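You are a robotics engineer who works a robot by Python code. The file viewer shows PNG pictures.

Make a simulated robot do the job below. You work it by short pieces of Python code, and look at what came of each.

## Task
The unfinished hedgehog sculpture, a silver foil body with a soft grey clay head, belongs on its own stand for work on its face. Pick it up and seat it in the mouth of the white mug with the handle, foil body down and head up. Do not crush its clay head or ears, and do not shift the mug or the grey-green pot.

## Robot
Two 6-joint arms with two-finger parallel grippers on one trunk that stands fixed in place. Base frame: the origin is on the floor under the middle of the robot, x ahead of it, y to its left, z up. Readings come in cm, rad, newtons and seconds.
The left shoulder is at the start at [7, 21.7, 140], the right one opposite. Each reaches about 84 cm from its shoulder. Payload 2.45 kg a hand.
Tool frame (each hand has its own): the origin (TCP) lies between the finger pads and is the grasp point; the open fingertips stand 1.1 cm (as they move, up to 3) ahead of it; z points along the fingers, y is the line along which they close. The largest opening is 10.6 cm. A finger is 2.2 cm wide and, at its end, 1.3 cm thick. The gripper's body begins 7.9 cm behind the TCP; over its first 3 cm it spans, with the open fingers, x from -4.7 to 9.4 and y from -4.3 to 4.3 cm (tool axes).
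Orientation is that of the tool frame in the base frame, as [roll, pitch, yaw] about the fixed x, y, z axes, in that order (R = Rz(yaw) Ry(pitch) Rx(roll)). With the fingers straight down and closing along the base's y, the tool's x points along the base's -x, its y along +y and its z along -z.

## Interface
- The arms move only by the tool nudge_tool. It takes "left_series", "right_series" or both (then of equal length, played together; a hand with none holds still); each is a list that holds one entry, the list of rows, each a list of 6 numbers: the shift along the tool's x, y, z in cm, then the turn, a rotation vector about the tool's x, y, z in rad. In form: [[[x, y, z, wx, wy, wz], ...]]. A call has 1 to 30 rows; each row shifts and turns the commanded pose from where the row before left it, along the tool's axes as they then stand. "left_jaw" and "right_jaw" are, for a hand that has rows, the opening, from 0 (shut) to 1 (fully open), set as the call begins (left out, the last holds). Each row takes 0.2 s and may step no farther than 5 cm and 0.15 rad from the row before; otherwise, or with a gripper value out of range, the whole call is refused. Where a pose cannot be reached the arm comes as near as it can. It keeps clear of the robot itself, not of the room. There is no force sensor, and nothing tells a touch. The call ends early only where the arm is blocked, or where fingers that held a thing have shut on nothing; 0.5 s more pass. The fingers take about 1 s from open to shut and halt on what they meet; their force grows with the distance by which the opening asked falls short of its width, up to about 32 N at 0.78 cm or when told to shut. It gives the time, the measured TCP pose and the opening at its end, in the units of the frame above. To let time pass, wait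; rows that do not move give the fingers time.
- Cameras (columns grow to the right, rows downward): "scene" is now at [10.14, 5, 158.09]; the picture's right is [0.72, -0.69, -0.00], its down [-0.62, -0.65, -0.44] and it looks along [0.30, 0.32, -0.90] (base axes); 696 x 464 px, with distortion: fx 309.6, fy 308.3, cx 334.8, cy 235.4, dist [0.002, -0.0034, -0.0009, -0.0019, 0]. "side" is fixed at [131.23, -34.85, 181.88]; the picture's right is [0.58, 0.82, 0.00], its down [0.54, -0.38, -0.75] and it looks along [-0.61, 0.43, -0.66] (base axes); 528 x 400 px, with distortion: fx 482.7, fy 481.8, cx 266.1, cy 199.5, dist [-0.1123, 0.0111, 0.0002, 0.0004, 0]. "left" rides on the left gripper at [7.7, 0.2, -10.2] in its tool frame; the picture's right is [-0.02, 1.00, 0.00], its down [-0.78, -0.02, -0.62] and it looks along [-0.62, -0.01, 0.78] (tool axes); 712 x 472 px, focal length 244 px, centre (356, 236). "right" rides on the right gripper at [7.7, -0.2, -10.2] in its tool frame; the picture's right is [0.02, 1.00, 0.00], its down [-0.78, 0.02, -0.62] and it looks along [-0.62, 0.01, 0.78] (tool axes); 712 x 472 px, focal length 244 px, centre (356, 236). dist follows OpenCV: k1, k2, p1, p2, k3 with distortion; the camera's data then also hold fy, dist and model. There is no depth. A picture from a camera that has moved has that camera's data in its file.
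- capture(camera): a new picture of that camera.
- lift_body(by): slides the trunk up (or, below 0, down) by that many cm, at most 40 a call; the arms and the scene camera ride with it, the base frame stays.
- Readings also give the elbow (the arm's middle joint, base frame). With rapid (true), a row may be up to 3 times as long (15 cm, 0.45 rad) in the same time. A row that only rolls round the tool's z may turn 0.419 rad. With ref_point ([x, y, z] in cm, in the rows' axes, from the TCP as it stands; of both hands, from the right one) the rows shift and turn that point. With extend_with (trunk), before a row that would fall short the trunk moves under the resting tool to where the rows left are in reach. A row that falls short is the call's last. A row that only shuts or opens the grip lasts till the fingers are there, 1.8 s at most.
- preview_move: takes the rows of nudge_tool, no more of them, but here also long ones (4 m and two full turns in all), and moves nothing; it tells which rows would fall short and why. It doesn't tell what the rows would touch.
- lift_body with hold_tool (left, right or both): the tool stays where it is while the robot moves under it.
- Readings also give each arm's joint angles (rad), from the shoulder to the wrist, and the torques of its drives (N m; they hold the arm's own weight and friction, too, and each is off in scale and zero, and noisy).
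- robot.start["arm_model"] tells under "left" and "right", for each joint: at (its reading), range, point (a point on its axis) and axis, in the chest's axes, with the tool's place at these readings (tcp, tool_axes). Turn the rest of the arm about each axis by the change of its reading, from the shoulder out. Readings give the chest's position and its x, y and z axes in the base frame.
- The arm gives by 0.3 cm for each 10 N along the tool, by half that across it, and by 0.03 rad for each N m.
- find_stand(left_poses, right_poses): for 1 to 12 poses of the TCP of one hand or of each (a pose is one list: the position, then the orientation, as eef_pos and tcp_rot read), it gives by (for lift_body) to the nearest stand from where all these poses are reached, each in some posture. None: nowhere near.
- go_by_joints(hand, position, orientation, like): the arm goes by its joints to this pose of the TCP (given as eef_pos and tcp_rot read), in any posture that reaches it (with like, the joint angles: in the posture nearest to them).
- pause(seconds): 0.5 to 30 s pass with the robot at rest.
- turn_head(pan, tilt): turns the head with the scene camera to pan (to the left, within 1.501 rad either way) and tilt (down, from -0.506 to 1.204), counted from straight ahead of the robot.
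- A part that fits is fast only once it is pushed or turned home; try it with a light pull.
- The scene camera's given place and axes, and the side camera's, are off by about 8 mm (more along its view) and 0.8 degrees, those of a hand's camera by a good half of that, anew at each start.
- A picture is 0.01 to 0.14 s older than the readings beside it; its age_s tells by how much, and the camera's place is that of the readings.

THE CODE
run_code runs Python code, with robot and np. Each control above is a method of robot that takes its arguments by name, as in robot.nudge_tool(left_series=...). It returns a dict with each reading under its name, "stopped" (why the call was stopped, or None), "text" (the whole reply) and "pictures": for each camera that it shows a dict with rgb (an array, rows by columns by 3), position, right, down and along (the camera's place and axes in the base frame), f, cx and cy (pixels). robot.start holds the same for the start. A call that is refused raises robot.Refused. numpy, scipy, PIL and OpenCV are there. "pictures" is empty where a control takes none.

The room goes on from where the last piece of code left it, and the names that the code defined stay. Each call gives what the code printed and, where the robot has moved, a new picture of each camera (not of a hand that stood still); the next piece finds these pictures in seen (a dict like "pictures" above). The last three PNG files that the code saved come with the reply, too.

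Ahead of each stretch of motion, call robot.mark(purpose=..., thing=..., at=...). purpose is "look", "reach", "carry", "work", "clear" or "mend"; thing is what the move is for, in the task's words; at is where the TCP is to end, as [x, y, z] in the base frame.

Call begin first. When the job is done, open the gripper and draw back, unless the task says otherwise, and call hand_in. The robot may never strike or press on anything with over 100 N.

Request:
begin()

```text
The code runs in /workdir/runs/start0.
time_s: 0.0
left_eef_pos: [42.67, 45.79, 104.88]
left_tcp_rot: [-3.139, 0.0, 3.141]
left_gripper_width: 10.61
left_joint angles: [0.007, 1.056, 0.0, 1.731, 1.063, -1.656, 0.14]
left_joint torques: [10.1, 11.79, 0.38, 3.67, 0.06, -0.14, -0.01]
left_elbow: [10.14, 47.64, 125.31]
right_eef_pos: [64.1, -21.61, 102.66]
right_tcp_rot: [-3.14, -0.003, -3.141]
right_gripper_width: 10.59
right_joint angles: [0.855, 0.0, 0.0, 0.862, 0.0, -1.716, 0.0]
right_joint torques: [18.05, -0.29, 0.02, 8.27, -0.03, -0.03, 0.02]
right_elbow: [31.52, -21.57, 122.64]
trunk travel left (down, up): [-87.2, 6.8]
chest position: [0.37, 0.04, 139.9]
chest axes: [[1.0, 0.0, -0.0031], [0.0, 1.0, -0.0012], [0.0031, 0.0012, 1.0]]
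head pan, tilt: [0.803, 1.112]
at 0 s; pictures: scene, right, left, side
```

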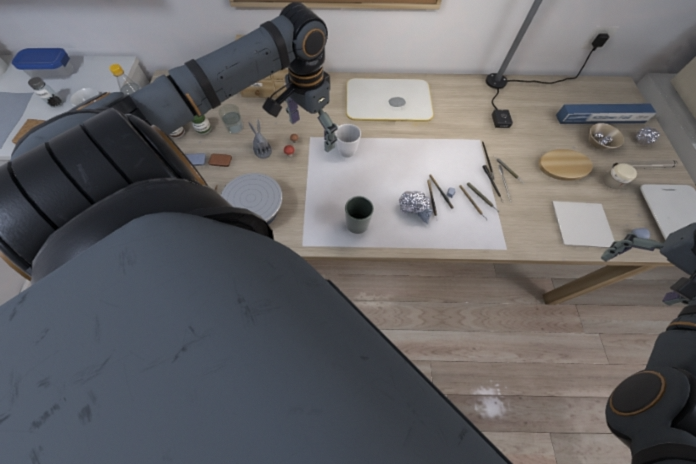

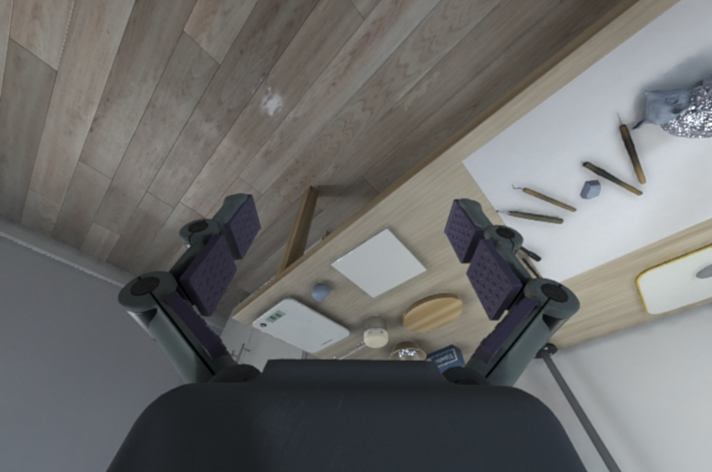

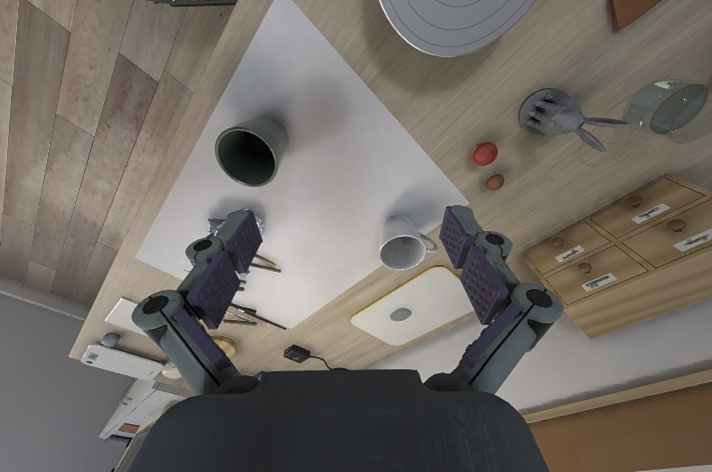

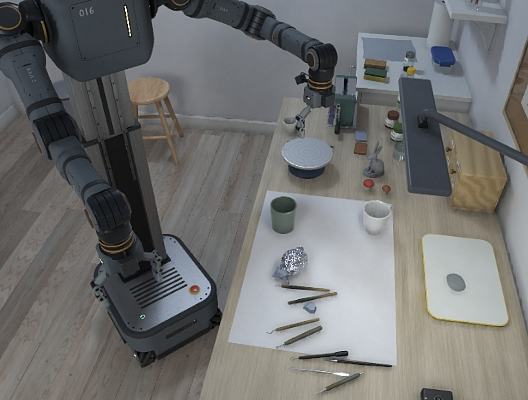

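```python
from PIL import Image
import cv2
print(robot.start.keys())
P=robot.start['pictures']
for k,v in P.items():
    print(k,{a:(b if a!='rgb' else b.shape) for a,b in v.items()})
print(robot.start['arm_model'])
def crop(p,box,s,name):
    im=Image.fromarray(p['rgb']).crop(box)
    im=im.resize((im.width*s,im.height*s),Image.BICUBIC); im.save(name)
crop(P['scene'],(320,110,480,250),6,'a.png')
crop(P['side'],(250,180,410,320),6,'b.png')
crop(P['right'],(592,50,712,170),7,'c.png')
```

```text
dict_keys(['stopped', 'text', 'time_s', 'left_eef_pos', 'left_tcp_rot', 'left_gripper_width', 'left_joint angles', 'left_joint torques', 'left_elbow', 'right_eef_pos', 'right_tcp_rot', 'right_gripper_width', 'right_joint angles', 'right_joint torques', 'right_elbow', 'trunk travel left (down, up)', 'chest position', 'chest axes', 'head pan, tilt', 'pictures', 'arm_model'])
scene {'position': array([ 10.14,   5.  , 158.09]), 'right': array([ 0.7196, -0.6944, -0.0015]), 'down': array([-0.6238, -0.6456, -0.4405]), 'along': array([ 0.3049,  0.3179, -0.8978]), 'f': 309.6, 'cx': 334.8, 'cy': 235.4, 'fy': 308.3, 'dist': array([ 0.002 , -0.0034, -0.0009, -0.0019,  0.    ]), 'model': 'radial', 'age_s': 0.022, 'rgb': (464, 696, 3)}
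right {'position': array([ 56.4 , -21.68, 112.8 ]), 'right': array([-0.0228,  0.9998, -0.0018]), 'down': array([0.7831, 0.019 , 0.6215]), 'along': array([ 0.6214,  0.0127, -0.7833]), 'f': 244.5, 'cx': 356.0, 'cy': 236.0, 'age_s': 0.04, 'rgb': (472, 712, 3)}
left {'position': array([ 34.84,  45.78, 115.09]), 'right': array([ 0.022 ,  0.9998, -0.0016]), 'down': array([ 0.7836, -0.0163,  0.621 ]), 'along': array([ 0.6208, -0.015 , -0.7838]), 'f': 244.5, 'cx': 356.0, 'cy': 236.0, 'age_s': 0.047, 'rgb': (472, 712, 3)}
side {'position': array([131.23, -34.85, 181.88]), 'right': array([0.5759, 0.8175, 0.    ]), 'down': array([ 0.5415, -0.3815, -0.7492]), 'along': array([-0.6124,  0.4315, -0.6624]), 'f': 482.7, 'cx': 266.1, 'cy': 199.5, 'fy': 481.8, 'dist': array([-0.1123,  0.0111,  0.0002,  0.0004,  0.    ]), 'model': 'radial', 'age_s': 0.049, 'rgb': (400, 528, 3)}
{'left': {'at': [0.00733, 1.05558, 0.0, 1.73172, 1.06256, -1.65597, 0.14015], 'range': [[-1.15192, 2.96706], [-0.40143, 2.56563], [0.0, 0.0], [0.03491, 2.51327], [-2.86234, 2.86234], [-2.00713, 0.95993], [-3.00197, 3.00197]], 'point': [[6.56, 14.6, 0.08], [6.56, 21.51, 0.09], [6.6, 29.28, -4.3], [9.67, 47.42, -14.51], [20.33, 48.52, -15.02], [41.95, 45.46, -13.07], [41.98, 45.47, -18.57]], 'axis': [[0.0, -1.0, -0.0012], [0.9999, 0.0, 0.0104], [0.0, 0.0, 0.0], [0.0091, -0.4916, -0.8707], [-0.9862, 0.1396, -0.0891], [-0.14, -0.9901, -0.0013], [-0.0042, -0.0007, 1.0]], 'slides': [False, False, False, False, False, False, False], 'tcp': [42.05, 45.48, -34.77], 'tool_axes': [[-1.0, 0.0004, -0.0042], [0.0004, 1.0, 0.0007], [0.0042, 0.0007, -1.0]]}, 'right': {'at': [0.85556, 0.00035, 0.0, 0.86289, 0.00035, -1.71636, -0.00035], 'range': [[-1.15192, 2.96706], [-0.40143, 2.56563], [0.0, 0.0], [0.03491, 2.51327], [-2.86234, 2.86234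], [-2.00713, 0.95993], [-3.00197, 3.00197]], 'point': [[6.56, -14.93, 0.05], [6.56, -21.83, 0.04], [13.32, -21.83, -5.79], [31.02, -21.82, -17.17], [41.66, -21.82, -18.54], [63.34, -21.83, -15.25], [63.37, -21.82, -20.75]], 'axis': [[0.0, -1.0, -0.0012], [-0.6534, 0.0009, -0.757], [0.0, 0.0, 0.0], [-0.0003, -1.0, -0.0009], [0.9886, -0.0004, 0.1502], [-0.0002, -1.0, -0.0013], [0.0053, 0.0013, -1.0]], 'slides': [False, False, False, False, False, False, False], 'tcp': [63.45, -21.8, -36.95], 'tool_axes': [[-1.0, -0.0001, -0.0053], [-0.0001, 1.0, 0.0013], [0.0053, 0.0013, -1.0]]}}
at 0 s; pictures: a.png, b.png, c.png
```

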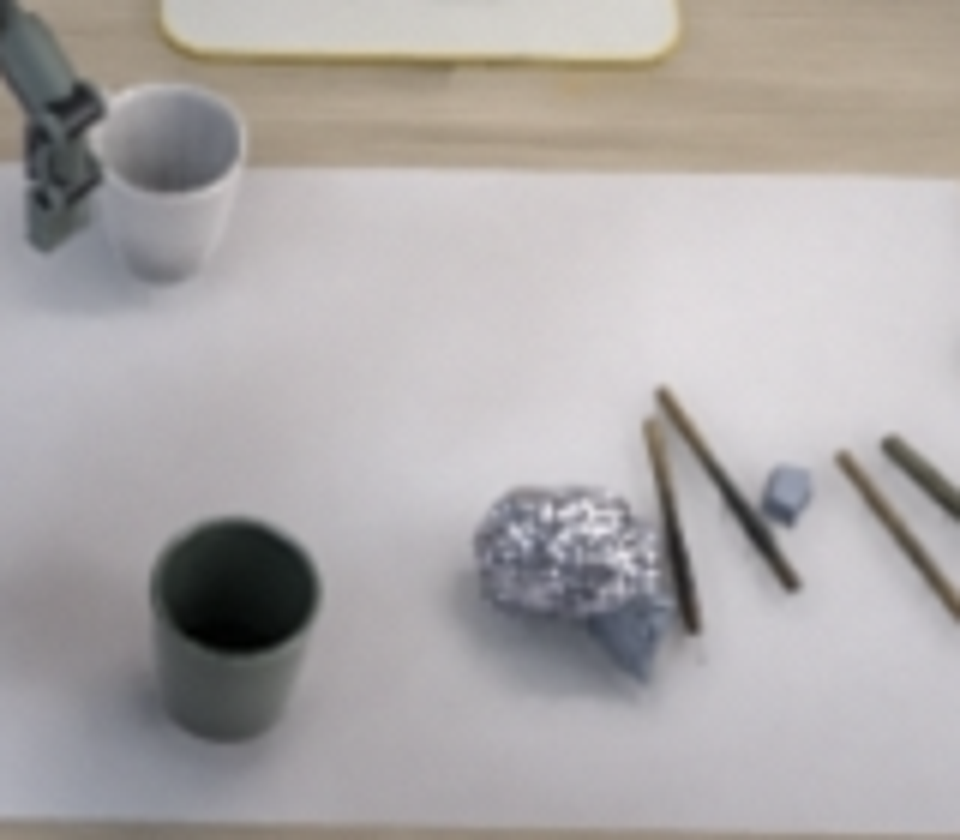

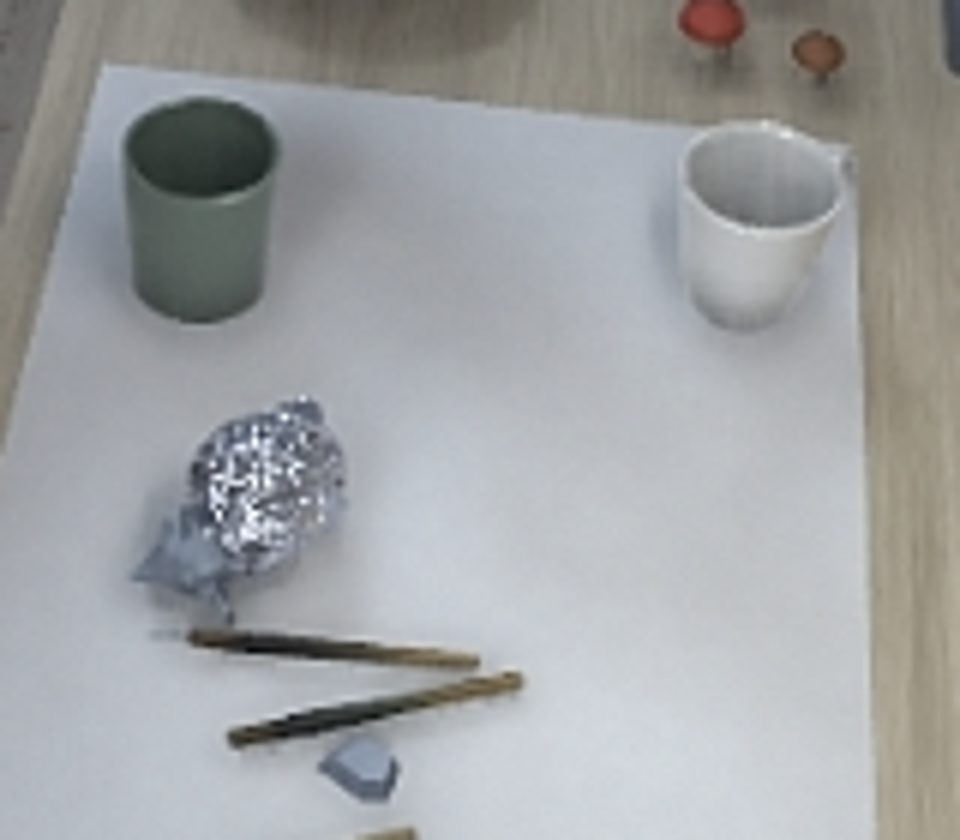

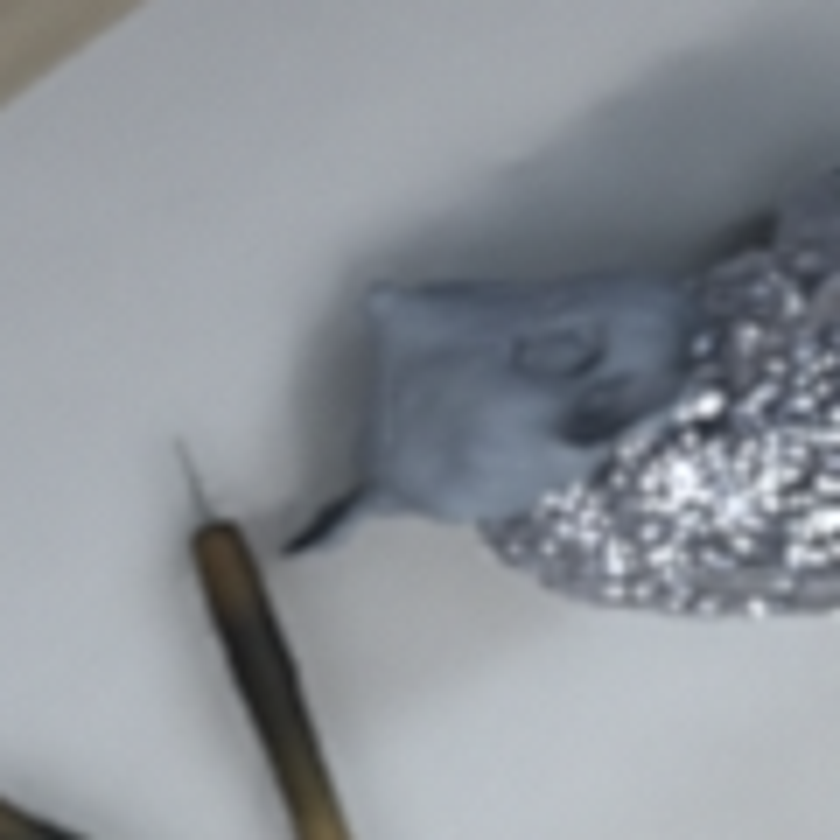

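```python
from scipy.spatial.transform import Rotation as Rot
from scipy.optimize import least_squares
np.set_printoptions(precision=3,suppress=True)
def Kd(p):
    K=np.array([[p['f'],0,p['cx']],[0,p.get('fy',p['f']),p['cy']],[0,0,1]],float)
    return K,np.array(p.get('dist',np.zeros(5)),float)
def ray(p,uv):
    K,d=Kd(p)
    x,y=cv2.undistortPoints(np.array([[uv]],float),K,d)[0,0]
    v=x*p['right']+y*p['down']+p['along']
    return np.array(p['position']),v/np.linalg.norm(v)
def proj(p,X):
    X=np.atleast_2d(X)-p['position']
    c=np.stack([X@p['right'],X@p['down'],X@p['along']],1)
    K,d=Kd(p)
    return cv2.projectPoints(c,np.zeros(3),np.zeros(3),K,d)[0][:,0]
def tri(obs):
    A=np.zeros((3,3));b=np.zeros(3);rs=[ray(p,uv) for p,uv in obs]
    for o,v in rs:
        M=np.eye(3)-np.outer(v,v);A+=M;b+=M@o
    X=np.linalg.solve(A,b)
    return X,np.array([np.linalg.norm(np.cross(X-o,v)) for o,v in rs])
def onz(p,uv,z):
    o,v=ray(p,uv);return o+v*(z-o[2])/v[2]
S,D,L,R=P['scene'],P['side'],P['left'],P['right']
def A(x,y):return (320+x/6-.5,110+y/6-.5)
def B(x,y):return (250+x/6-.5,180+y/6-.5)
def C(x,y):return (592+x/7-.5,50+y/7-.5)
print('paper near-left',tri([(S,(302.5,246)),(D,B(104,66))]))
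print('paper far-left',tri([(S,(310,137)),(L,(470,204))]))
print('paper near-right',tri([(S,(507,249.5)),(D,(228.5,341)),(L,(135,258)),(R,(463,161))]))
print('paper far-right',tri([(S,(481,140)),(D,(397,366)),(L,(288,330))]))
print('tool end',tri([(S,A(693,630)),(D,B(190,636)),(R,C(215,525))]))
print('nose',tri([(S,A(645,682)),(D,B(135,577)),(R,C(378,292))]))
print('ear low',tri([(D,B(231,622)),(R,C(285,550))]))
print('mug rim',tri([(S,A(170,138)),(D,B(762,177)),(L,(402,252))]))
print('pot rim',tri([(S,A(236,585)),(D,B(202,148)),(L,(246,157))]))
print('body',tri([(S,A(568,550)),(D,B(268,490))]))
crop(L,(180,170,320,310),7,'a.png')
crop(L,(350,190,470,290),8,'b.png')
```

```text
paper near-left (array([28.93 , 37.967, 75.255]), array([0.416, 0.416]))
paper far-left (array([54.762, 62.88 , 82.414]), array([0.02, 0.02]))
paper near-right (array([71.173, -4.234, 75.244]), array([0.291, 0.129, 0.377, 0.497]))
paper far-right (array([100.948,  24.902,  75.79 ]), array([0.565, 0.38 , 0.698]))
tool end (array([64.958, 17.397, 75.266]), array([0.734, 0.36 , 0.496]))
nose (array([60.728, 17.246, 75.492]), array([0.637, 0.317, 0.417]))
ear low (array([65.216, 19.052, 75.077]), array([0.282, 0.282]))
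mug rim (array([63.297, 53.598, 84.223]), array([0.796, 0.237, 0.684]))
pot rim (array([45.83 , 31.938, 84.821]), array([0.66 , 0.498, 0.271]))
body (array([62.028, 24.18 , 78.862]), array([0.54, 0.54]))
at 0 s; pictures: a.png, b.png
```

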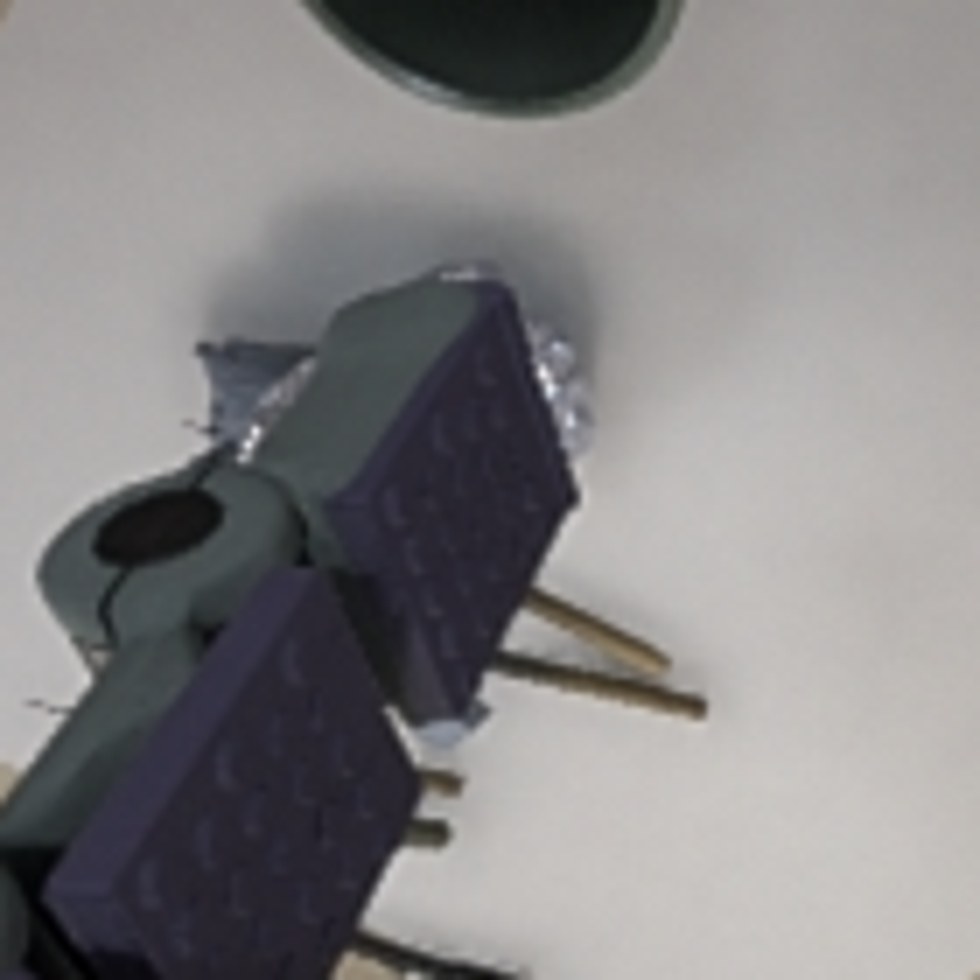

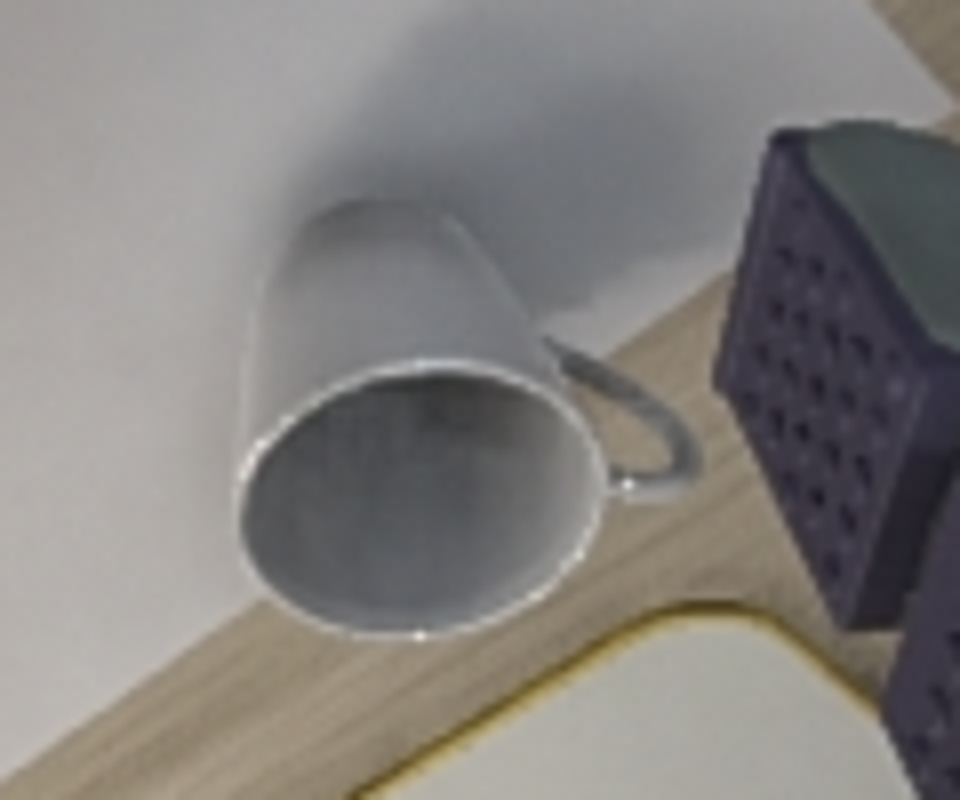

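```python
def avg(cam,n=6):
    ps=[robot.capture(camera=cam)['pictures'][cam] for i in range(n)]
    p=dict(ps[-1]);p['rgb']=np.mean([q['rgb'].astype(float) for q in ps],0).round().astype(np.uint8);return p
S,D,L,R=[avg(c) for c in ('scene','side','left','right')]
from PIL import ImageDraw
def crop(p,box,s,name=None,grid=10,gam=1):
    a=(255*(p['rgb']/255.)**gam).astype(np.uint8)
    im=Image.fromarray(a).crop(box)
    im=im.resize((im.width*s,im.height*s),Image.LANCZOS)
    if grid:
        d=ImageDraw.Draw(im)
        for x in range((box[0]//grid+1)*grid,box[2],grid):
            X=(x-box[0]+.5)*s; d.line([(X,0),(X,6)],fill='red'); d.text((X+2,6),str(x),fill='red')
        for y in range((box[1]//grid+1)*grid,box[3],grid):
            Y=(y-box[1]+.5)*s; d.line([(0,Y),(6,Y)],fill='red'); d.text((8,Y-4),str(y),fill='red')
    if name: im.save(name)
    return im
crop(S,(390,180,450,235),15,'a.png')
crop(D,(262,238,322,298),15,'b.png')
crop(R,(612,60,712,160),9,'c.png')
for p in (S,D,L,R):print(p['position'],p['along'])
```

```text
[ 10.14   5.   158.09] [ 0.305  0.318 -0.898]
[131.23 -34.85 181.88] [-0.612  0.431 -0.662]
[ 34.84  45.78 115.09] [ 0.621 -0.015 -0.784]
[ 56.4  -21.68 112.8 ] [ 0.621  0.013 -0.783]
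at 0 s; pictures: a.png, b.png, c.png
```

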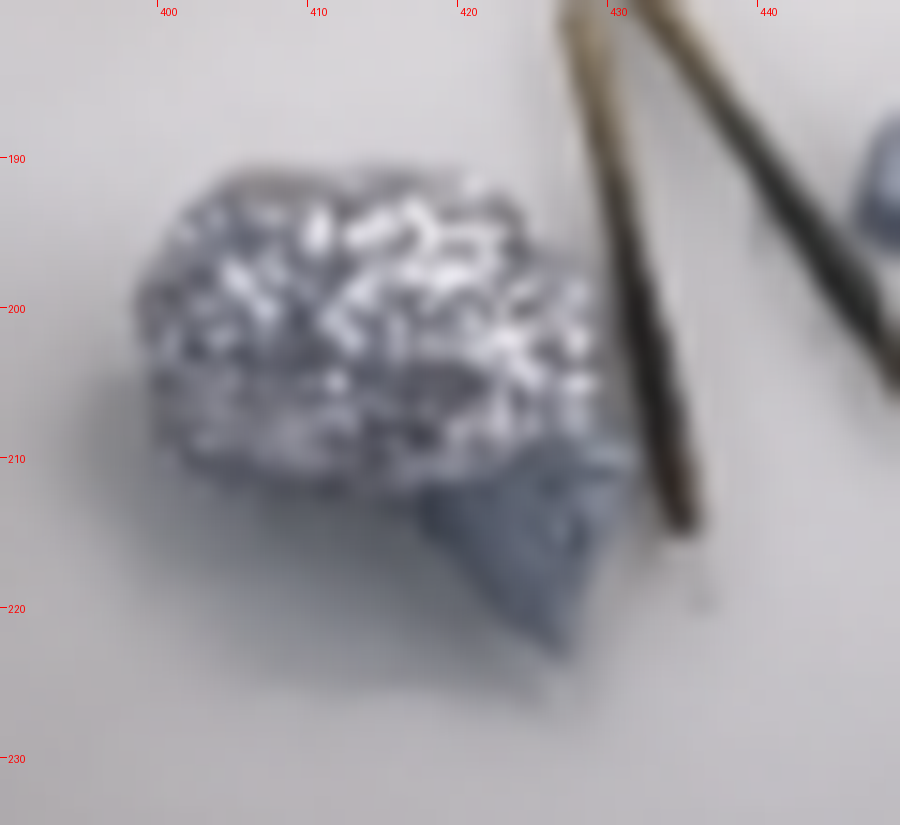

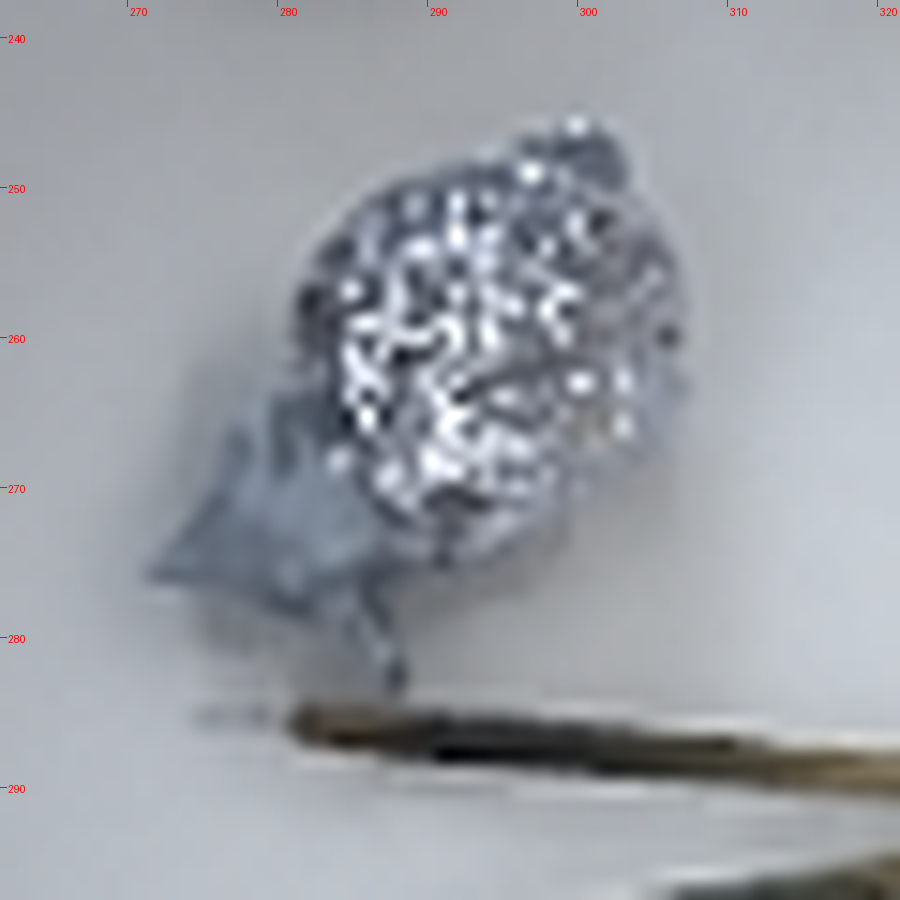

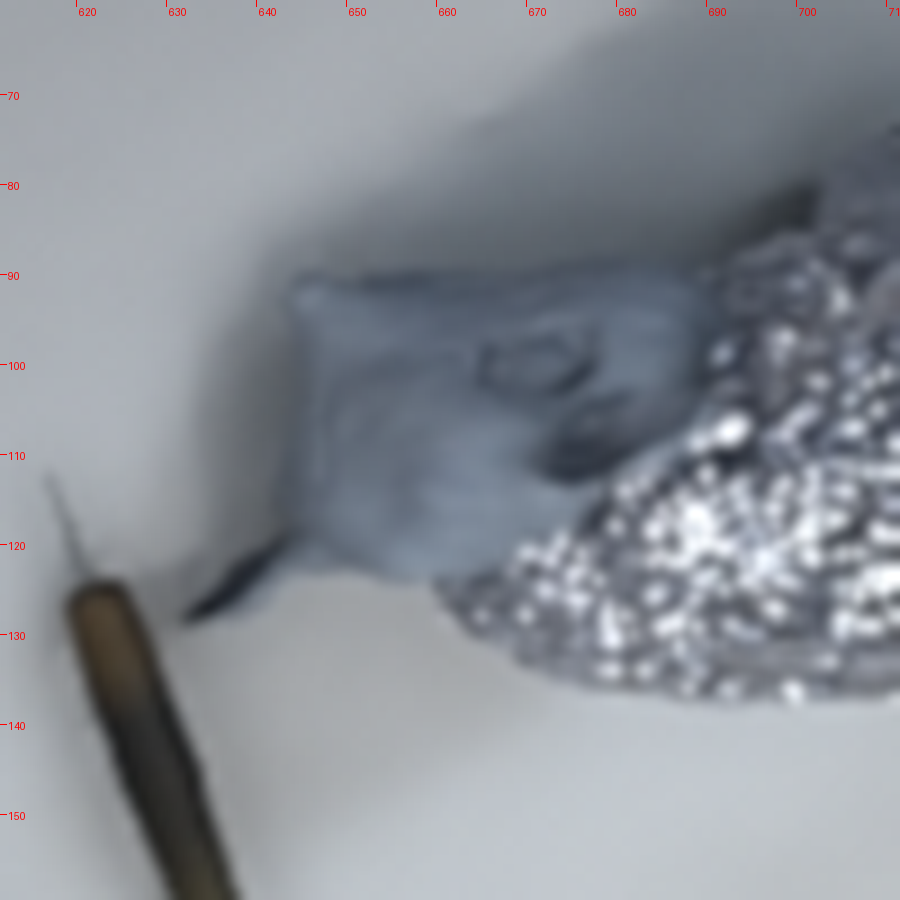

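```python
crop(S,(280,120,530,260),5,'a.png')
crop(D,(220,170,420,380),5,'b.png')
crop(R,(450,100,712,290),4,'c.png')
```

```text
at 0 s; pictures: a.png, b.png, c.png
```

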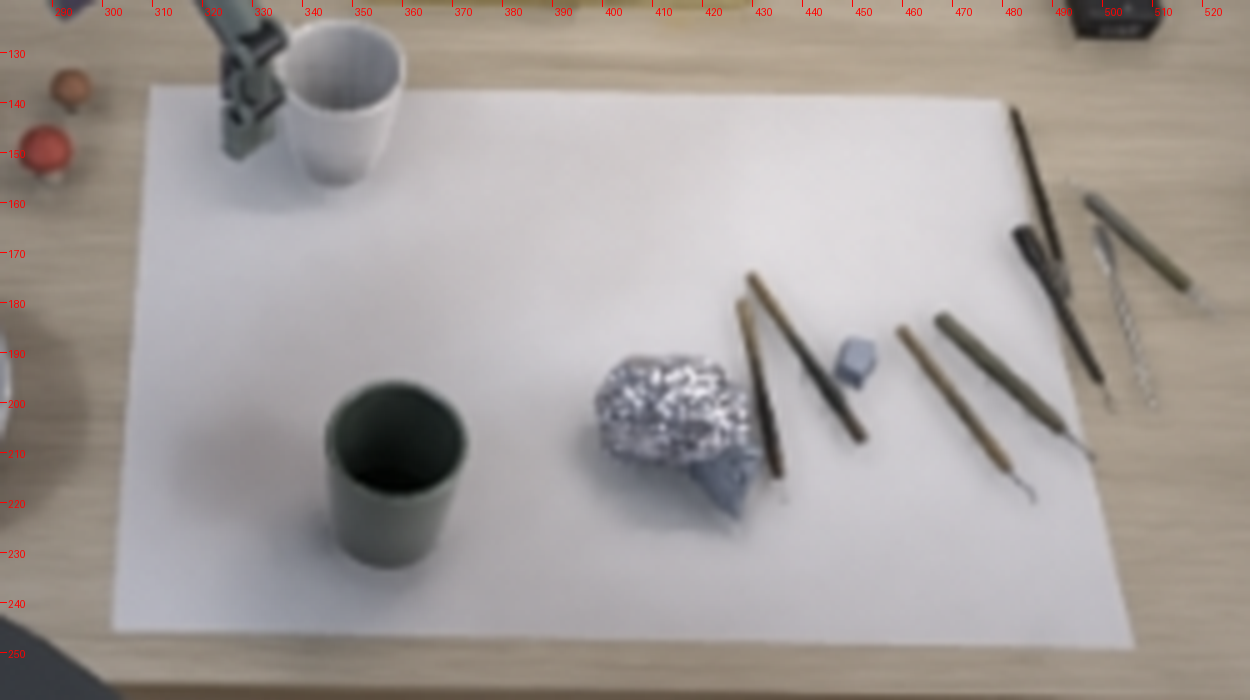

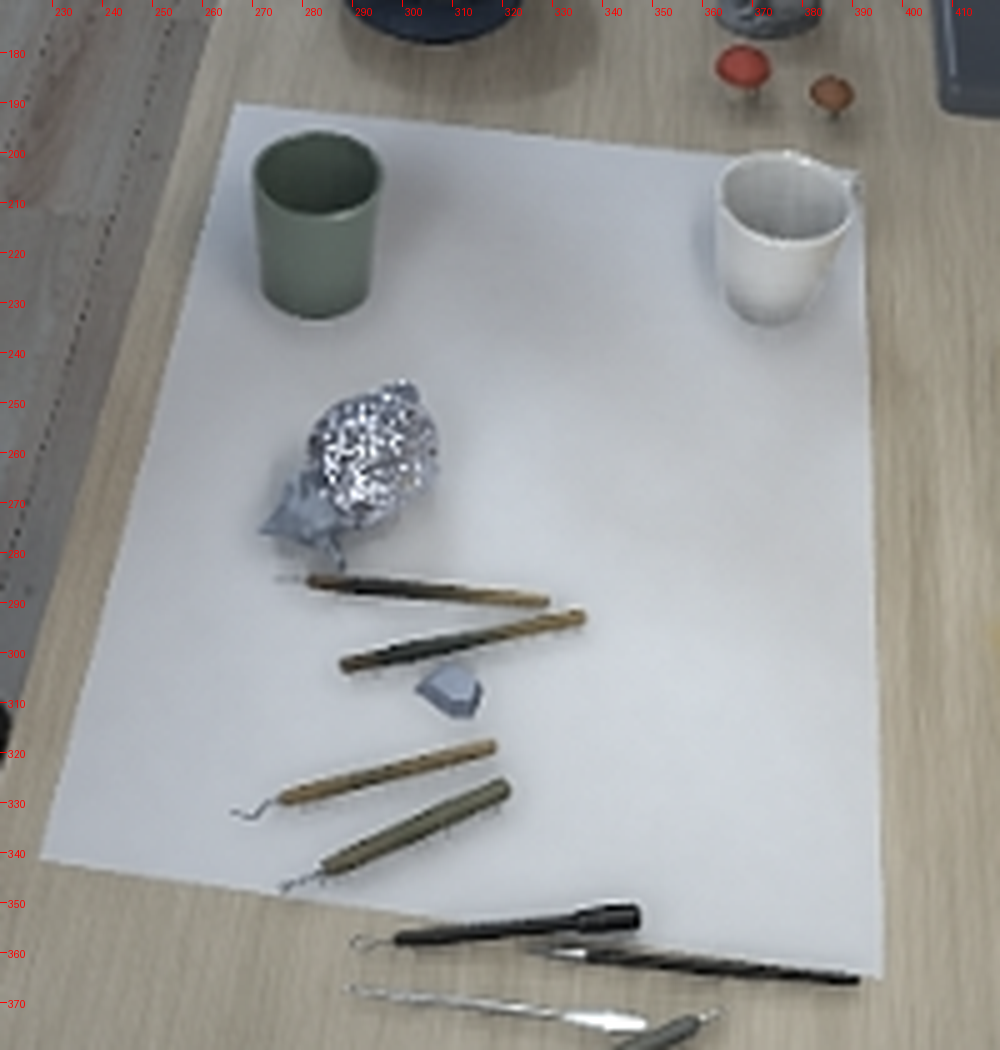

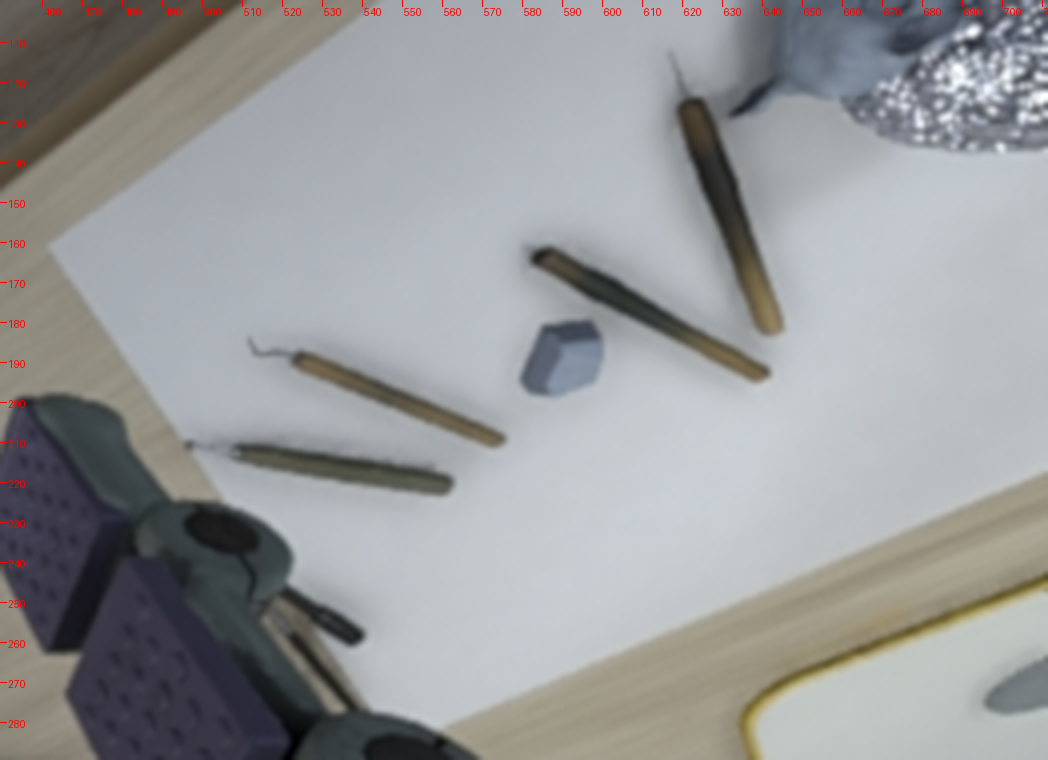

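```python
crop(L,(120,100,320,345),5,'a.png')
crop(L,(340,130,520,345),5,'b.png')
```

```text
at 0 s; pictures: a.png, b.png
```

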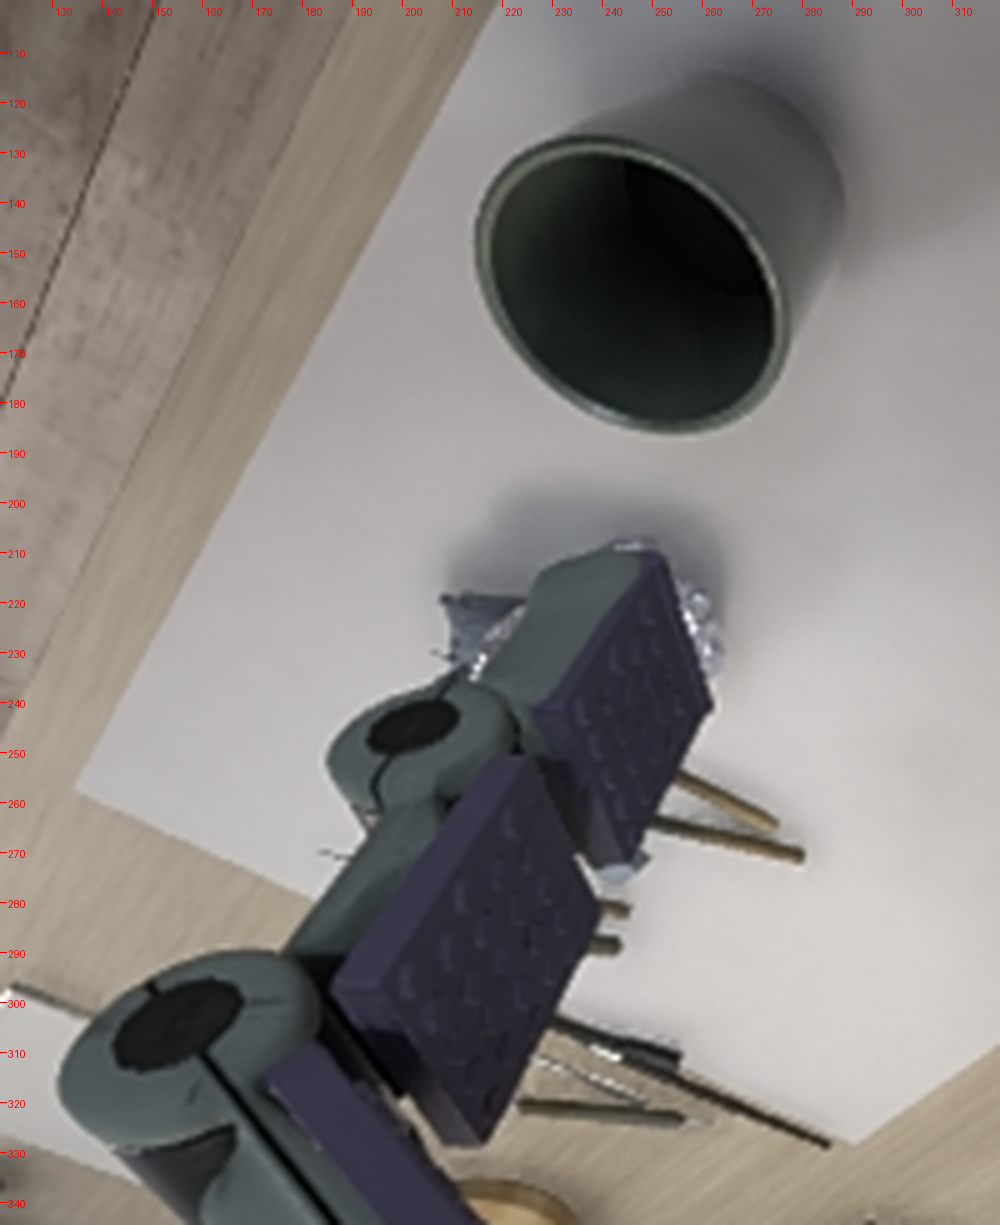

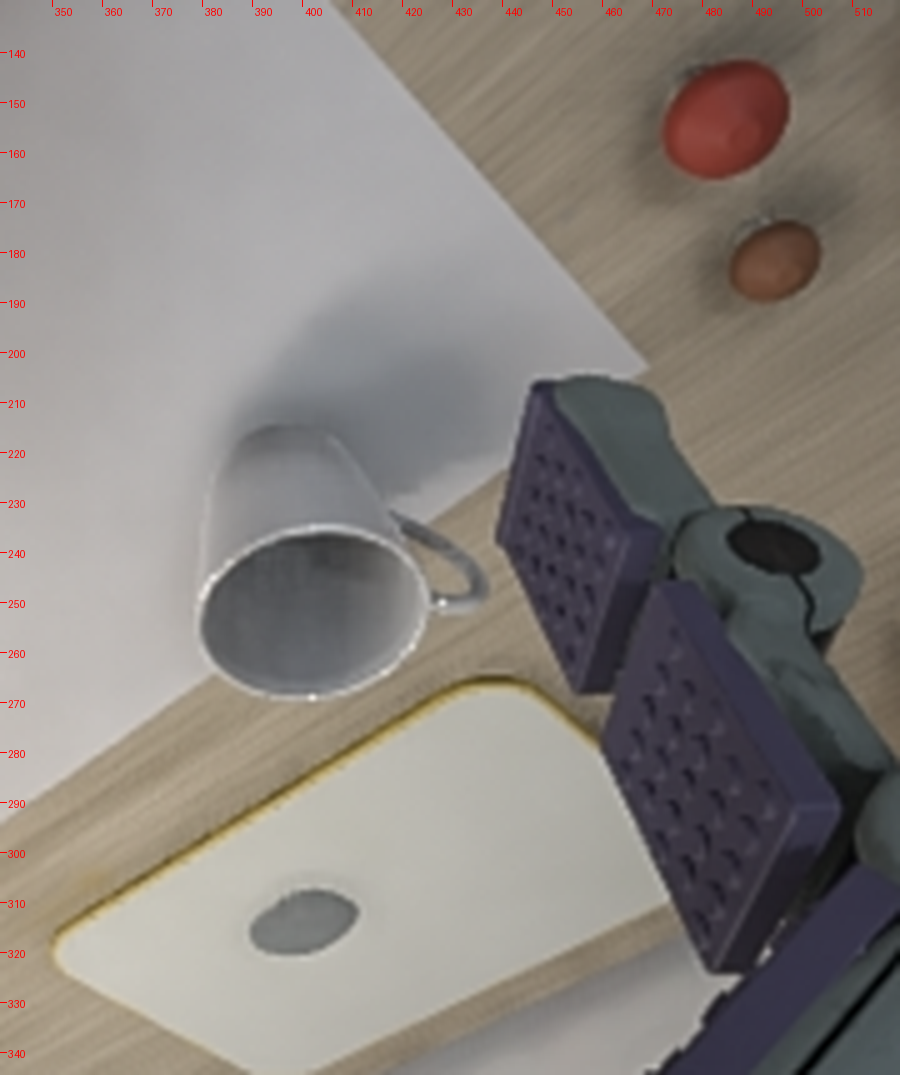

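```python
def mk(x0,y0,s): return lambda x,y:(x0+x/s-.5,y0+y/s-.5)
s_=mk(280,120,5);d_=mk(220,170,5);r_=mk(450,100,4);l1=mk(120,100,5);l2=mk(340,130,5)
s2=mk(390,180,15);d2=mk(262,238,15);r2=mk(612,60,9)
obs={
'pNL':{'S':s_(112,631),'D':d_(236,102)},
'pFL':{'S':s_(151,85),'L':l2(650,368)},
'pNR':{'S':s_(1135,648),'D':d_(39,859),'R':r_(47,246),'L':l1(76,789)},
'pFR':{'S':s_(1003,100),'D':d_(883,977),'L':l1(858,1144)},
't1a':{'S':s_(777,477),'D':d_(307,581),'R':r_(691,102)},
't1b':{'S':s_(742,300),'D':d_(549,601),'R':r_(771,332),'L':l1(777,825)},
't2a':{'S':s_(863,441),'D':d_(341,666),'R':r_(537,254)},
't2b':{'S':s_(750,273),'D':d_(585,616),'R':r_(767,376),'L':l1(804,856)},
't3a':{'S':s_(1009,471),'D':d_(279,799),'R':r_(295,358)},
't3b':{'S':s_(900,328),'D':d_(496,746),'R':r_(502,441),'L':l1(629,910)},
't4a':{'S':s_(1064,431),'D':d_(323,869),'R':r_(238,451)},
't4b':{'S':s_(938,317),'D':d_(509,787),'R':r_(451,486),'L':l1(620,945)},
'blk':{'S':s_(1020,228),'D':d_(640,916),'R':r_(360,639),'L':l1(681,1061)},
'brush':{'S':s_(1013,107),'D':d_(860,980),'L':l1(830,1145)},
'red':{'S':s_(46,149),'D':d_(743,66),'L':l2(726,119)},
'brn':{'S':s_(71,87),'D':d_(831,92),'L':l2(775,261)},
'mug':{'S':s_(342,65),'D':d_(784,197),'L':l2(313,612)},
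'pot':{'S':s_(396,439),'D':d_(318,174),'L':l1(633,287)},
'nose':{'S':s2(560,655),'D':d2(150,573),'R':r2(305,285),'L':l1(444,599)},
'ear':{'D':d2(397,692),'R':r2(185,622)},
}
cams={'S':S,'D':D,'L':L,'R':R}
grp={'S':0,'D':1,'L':2,'R':3}
def adj(p,x):
    M=np.stack([p['right'],p['down'],p['along']],1)
    q=dict(p);q['position']=p['position']+M@x[:3]
    M=M@Rot.from_rotvec(x[3:]).as_matrix()
    q['right'],q['down'],q['along']=M.T
    return q
def BA():
    names=list(obs)
    X0=np.array([tri([(cams[c],uv) for c,uv in obs[n].items()])[0] for n in names])
    sig=np.array([[.5,.5,.8,.009,.009,.009]]*2+[[.28,.28,.45,.005,.005,.005]]*2)
    def f(x):
        cx=x[:24].reshape(4,6);zt=x[24];X=x[25:].reshape(-1,3)
        cs={c:adj(p,cx[grp[c]]) for c,p in cams.items()}
        r=[(cx/sig).ravel()]
        for n,Xi in zip(names,X):
            for c,uv in obs[n].items(): r.append((proj(cs[c],Xi)[0]-uv)/(.5 if c in 'SDLR' else 1.))
            if n[0]=='p' and n!='pot': r.append([(Xi[2]-zt)/.05])
            if n[0]=='t': r.append([(Xi[2]-zt-.45)/.2])
        return np.concatenate(r)
    s=least_squares(f,np.r_[np.zeros(24),75,X0.ravel()],loss='soft_l1')
    cx=s.x[:24].reshape(4,6)
    print('rms',np.sqrt(np.mean(s.fun**2)),'zt',s.x[24]);print(cx)
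    return cx,s.x[24],dict(zip(names,s.x[25:].reshape(-1,3)))
cx,zt,X=BA()
for n in X:print(n,X[n])
cs={c:adj(p,cx[grp[c]]) for c,p in cams.items()}
rim={'L':[l2(*q) for q in [(198,615),(215,570),(260,537),(320,524),(380,535),(418,565),(429,603),(410,653),(365,687),(305,700),(245,687),(210,655)]],
'D':[d_(*q) for q in [(716,193),(735,163),(785,151),(830,168),(852,202),(835,233),(790,244),(740,229)]],
'S':[s_(*q) for q in [(405,65),(388,32),(340,19),(295,32),(300,100),(345,112),(388,98)]]}
def fitrim():
    def f(x): return np.concatenate([[np.linalg.norm(onz(cs[c],uv,x[2])[:2]-x[:2])-x[3] for uv in rim[c]] for c in rim])
    s=least_squares(f,[63,53,84,4]);print('rim',s.x,np.std(s.fun));return s.x
mug=fitrim()
```

```text
rms 0.4300193315823125 zt 74.95943497817284
[[ 0.609  0.624  0.503 -0.004  0.003 -0.002]
 [ 0.01   0.045  0.649 -0.003 -0.     0.005]
 [ 0.233 -0.114 -0.258  0.003  0.     0.003]
 [-0.064  0.278 -0.093  0.001 -0.002  0.001]]
pNL [29.04  37.293 74.958]
pFL [58.86  66.954 74.96 ]
pNR [71.107 -4.708 74.951]
pFR [100.795  24.931  74.963]
t1a [65.036 16.672 75.394]
t1b [73.919 26.492 75.263]
t2a [70.763 14.579 75.389]
t2b [75.794 27.448 75.496]
t3a [75.498  7.05  75.374]
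t3b [79.371 18.112 75.42 ]
t4a [80.129  6.4   75.517]
t4b [81.762 16.981 75.552]
blk [91.398 17.355 75.705]
brush [100.293  23.68   75.386]
red [48.448 65.626 77.558]
brn [53.517 68.993 77.073]
mug [63.457 53.377 83.374]
pot [45.855 31.474 83.9  ]
nose [60.802 16.547 75.671]
ear [65.548 18.609 75.264]
rim [63.545 53.35  83.483  4.061] 0.09798815933136641
at 0 s; pictures: none, as the robot has not moved
```

```python
sil={'S':[s2(*q) for q in [(138,305),(160,245),(200,190),(250,160),(330,168),(400,165),(480,178),(522,215),(585,275),(600,350),(595,420),(420,500),(330,495),(240,475),(175,450),(150,390)]],
'D':[d2(*q) for q in [(297,310),(320,250),(370,200),(430,172),(500,155),(580,122),(625,160),(650,225),(685,290),(690,380),(660,440),(590,490),(520,545),(450,570)]],
'R':[r2(*q) for q in [(435,590),(480,640),(560,680),(680,700),(800,703),(900,700),(830,180),(900,125)]],
'L':[l1(*q) for q in [(630,538),(660,545),(705,590),(722,640),(715,670),(475,665),(500,630)]]}
def ell_res(x,cs,sil):
    c=x[:3];a=x[3:6];Rm=Rot.from_rotvec(x[6:9]).as_matrix();r=[]
    for k in sil:
        for uv in sil[k]:
            o,v=ray(cs[k],uv);o=Rm.T@(o-c)/a;v=Rm.T@v/a;v/=np.linalg.norm(v)
            r.append((np.linalg.norm(np.cross(o,v))-1)*4)
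    return np.r_[r,(a[0]-a[2])*.3]
s=least_squares(ell_res,[62,24,79,3.8,5,3.8,0,0,0],args=(cs,sil));print(s.x,np.std(s.fun));print(Rot.from_rotvec(s.x[6:]).as_matrix())
print('head',tri([(cs['S'],s2(525,510)),(cs['D'],d2(300,505)),(cs['R'],r2(500,420))]))
print('ear2',tri([(cs['D'],d2(275,420)),(cs['R'],r2(610,450))]))
```

```text
[ 61.854  23.53   78.367   3.675   4.762   3.487 -41.724 113.087  12.046] 0.2161888649203572
[[-0.046 -0.479  0.877]
 [-0.284  0.848  0.449]
 [-0.958 -0.228 -0.175]]
head (array([62.084, 18.99 , 77.143]), array([0.174, 0.033, 0.196]))
ear2 (array([62.092, 18.262, 79.757]), array([0.2, 0.2]))
at 0 s; pictures: none, as the robot has not moved
```

```python
AM=robot.start['arm_model']['left']
def fk(q,chest=np.array([0.37,0.04,139.9]),CA=np.array(robot.start['chest axes']).T):
    Rm=np.eye(3);t=np.zeros(3);pts=[]
    for i in range(7):
        p=np.array(AM['point'][i]);a=np.array(AM['axis'][i])
        pts.append(chest+CA@(Rm@p+t))
        if np.linalg.norm(a)<.1: continue
        Ri=Rot.from_rotvec(a/np.linalg.norm(a)*(q[i]-AM['at'][i])).as_matrix()
        t=Rm@(p-Ri@p)+t;Rm=Rm@Ri
    return chest+CA@(Rm@np.array(AM['tcp'])+t),CA@Rm@np.array(AM['tool_axes']).T,np.array(pts)
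idx=[0,1,3,4,5,6];rg=np.array(AM['range'])
def ik(p,Rm,q0,dz):
    ch=np.array([0.37,0.04,139.9+dz])
    def f(x):
        q=np.zeros(7);q[idx]=x;a,b,_=fk(q,ch)
        return np.r_[a-p,20*Rot.from_matrix(b@Rm.T).as_rotvec()]
    s=least_squares(f,np.clip(np.array(q0)[idx],rg[idx,0]+1e-3,rg[idx,1]-1e-3),bounds=(rg[idx,0],rg[idx,1]))
    q=np.zeros(7);q[idx]=s.x
    return q,np.linalg.norm(s.fun),fk(q,ch)[2]
Z=np.array([0,0,1.])
def unit(v):v=np.array(v,float);return v/np.linalg.norm(v)
def frame(z,x):
    z=unit(z);x=unit(x-z*(x@z));return np.stack([x,np.cross(z,x),z],1)
q0=np.array(robot.start['left_joint angles'])
for th in (20,30):
  t=np.radians(th);u=unit([.3,-.95,0])
  Rg=frame(-np.cos(t)*Z-np.sin(t)*u,u)
  for dz in (-20,-25,-30):
    q,e,pts=ik(np.array([62,23,78.6]),Rg,[.8,0,0,.8,0,-1.7,1.8],dz);print(th,dz,'grasp',q,round(e,2),pts[3],pts[5])
    for yaw in (-20,0):
        h=np.array([np.cos(np.radians(yaw)),np.sin(np.radians(yaw)),0])
        Rp=frame(np.cos(t)*h-np.sin(t)*Z,Z)
        q2,e,pts=ik(np.array([63.5,53.4,86.5]),Rp,q,dz);print('    place',yaw,q2,round(e,2),pts[3],pts[5])
print('turntable',tri([(cs['S'],(252,197)),(cs['D'],(307,152))]),'rabbit ear',tri([(cs['S'],(258,120)),(cs['L'],(630,123))]))
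print('lamp',[onz(cs['D'],(428,193),z) for z in (110,120,130,140)])
```

```text
20 -20 grasp [ 0.933 -0.096  0.     0.551 -0.38  -1.62   1.965] 0.0 [ 32.481  18.695 104.675] [64.228 15.914 98.99 ]
    place -20 [ 0.44   0.777  0.     0.75   1.969 -0.879  1.621] 0.0 [ 18.64   42.415 102.008] [44.338 60.366 93.93 ]
    place 0 [ 0.156  0.793  0.     1.183  1.618 -0.353  2.248] 0.0 [13.101 42.759 99.788] [43.11  53.39  93.925]
20 -25 grasp [ 0.9   -0.103  0.     0.763 -0.395 -1.788  1.899] 0.0 [31.96  18.504 98.871] [64.228 15.914 98.989]
    place -20 [ 0.365  0.866  0.     0.949  1.948 -0.84   1.811] 0.0 [16.575 44.224 98.001] [44.337 60.365 93.929]
    place 0 [ 0.117  0.903  0.     1.322  1.43  -0.364  2.569] 0.0 [12.016 44.92  96.995] [43.109 53.389 93.923]
20 -30 grasp [ 0.921 -0.107  0.     0.881 -0.412 -1.917  1.847] 0.0 [32.276 18.356 94.404] [64.228 15.914 98.989]
    place -20 [ 0.338  0.954  0.     1.079  1.929 -0.825  1.968] 0.0 [15.423 45.827 94.691] [44.337 60.365 93.928]
    place 0 [ 0.098  1.021  0.     1.426  1.323 -0.391  2.812] 0.0 [11.399 46.927 94.771] [43.108 53.39  93.921]
30 -20 grasp [ 1.101 -0.142  0.     0.19  -0.533 -1.523  2.093] 0.61 [ 34.535  17.346 109.247] [64.419 12.799 97.664]
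    place -20 [ 0.459  0.796  0.     0.836  1.67  -0.909  1.891] 0.0 [ 18.798  42.809 102.584] [45.84  59.818 97.356]
    place 0 [ 0.214  0.814  0.     1.213  1.23  -0.545  2.629] 0.0 [ 14.162  43.173 100.597] [44.707 53.39  97.35 ]
30 -25 grasp [ 1.019 -0.15   0.     0.493 -0.556 -1.738  1.981] 0.0 [ 33.535  17.098 102.041] [65.26  12.646 97.39 ]
    place -20 [ 0.42   0.875  0.     0.993  1.648 -0.923  2.059] 0.0 [17.412 44.395 98.745] [45.839 59.817 97.355]
    place 0 [ 0.199  0.911  0.     1.331  1.181 -0.6    2.802] 0.0 [13.426 45.062 97.648] [44.706 53.39  97.349]
30 -30 grasp [ 0.995 -0.158  0.     0.692 -0.586 -1.887  1.888] 0.0 [33.178 16.854 96.412] [65.26  12.645 97.39 ]
    place -20 [ 0.424  0.948  0.     1.096  1.631 -0.955  2.193] 0.0 [16.768 45.718 95.34 ] [45.839 59.817 97.354]
    place 0 [ 0.209  1.007  0.     1.415  1.173 -0.66   2.926] 0.0 [13.122 46.693 94.989] [44.706 53.39  97.348]
turntable (array([27.269, 55.944, 81.928]), array([0.039, 0.039])) rabbit ear (array([38.499, 61.393, 99.99 ]), array([0.33, 0.33]))
lamp [array([ 84.892,  43.017, 110.   ]), array([ 91.329,  32.152, 120.   ]), array([ 97.766,  21.286, 130.   ]), array([104.203,  10.421, 140.   ])]
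at 0 s; pictures: none, as the robot has not moved
```

```python
from scipy.spatial.transform import Slerp
last=robot.start
def pose(r=None):
    r=r or last
    return np.array(r['left_eef_pos'],float),Rot.from_euler('xyz',r['left_tcp_rot']).as_matrix()
def rows_of(path,start=None):
    p,Rm=start or pose();rows=[]
    for p2,R2 in path:
        rows.append([float(v) for v in np.r_[Rm.T@(p2-p),Rot.from_matrix(Rm.T@R2).as_rotvec()]]);p,Rm=p2,R2
    return rows
def line(p0,R0,p1,R1,n,ease=False):
    sl=Slerp([0,1],Rot.from_matrix([R0,R1]));ts=np.arange(1,n+1)/n
    if ease: ts=.5*ts+.5*(3*ts**2-2*ts**3)
    return [(p0+(p1-p0)*t,sl(min(t,1)).as_matrix()) for t in ts]
def go(path,jaw=None):
    global last
    kw={} if jaw is None else {'left_jaw':jaw}
    last=robot.nudge_tool(left_series=[rows_of(path)],**kw)
    print('stopped',last['stopped'],last['left_eef_pos'],last['left_tcp_rot'],'w',last['left_gripper_width'],'q',last['left_joint angles'],'chest',last['chest position'])
    return last
t=np.radians(20);u=unit([.3,-.95,0])
Rg=frame(-np.cos(t)*Z-np.sin(t)*u,u)
p0,R0=pose();p1=np.array([62.2,22.3,109.])
path=line(p0,R0,p1,Rg,15)
print(robot.preview_move(left_series=[rows_of(path)])['text'])
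for k in (3,8,14):print(ik(*path[k],q0,0)[:2])
print(ik(p1-20*Z,Rg,q0,-20)[:2])
```

```text
left hand would fall short: row 7, 8, 10, 12 (row 7: joint 5 at its end (1 is at the shoulder); short by 1.1 cm and 0.07 rad; another posture of the arm reaches the last pose; with extend_with the robot looks for a place from which the rows are in reach)
(array([ 0.272,  0.61 ,  0.   ,  1.726,  0.534, -1.936,  0.551]), np.float64(1.1406880134444987e-14))
(array([ 0.514,  0.154,  0.   ,  1.54 , -0.105, -2.007,  0.996]), np.float64(0.43805115524256905))
(array([ 0.938, -0.12 ,  0.   ,  0.862, -0.417, -1.919,  1.857]), np.float64(6.484073809093517e-13))
(array([ 0.938, -0.12 ,  0.   ,  0.862, -0.417, -1.919,  1.857]), np.float64(6.297612635811764e-13))
at 0 s; pictures: scene, side
```

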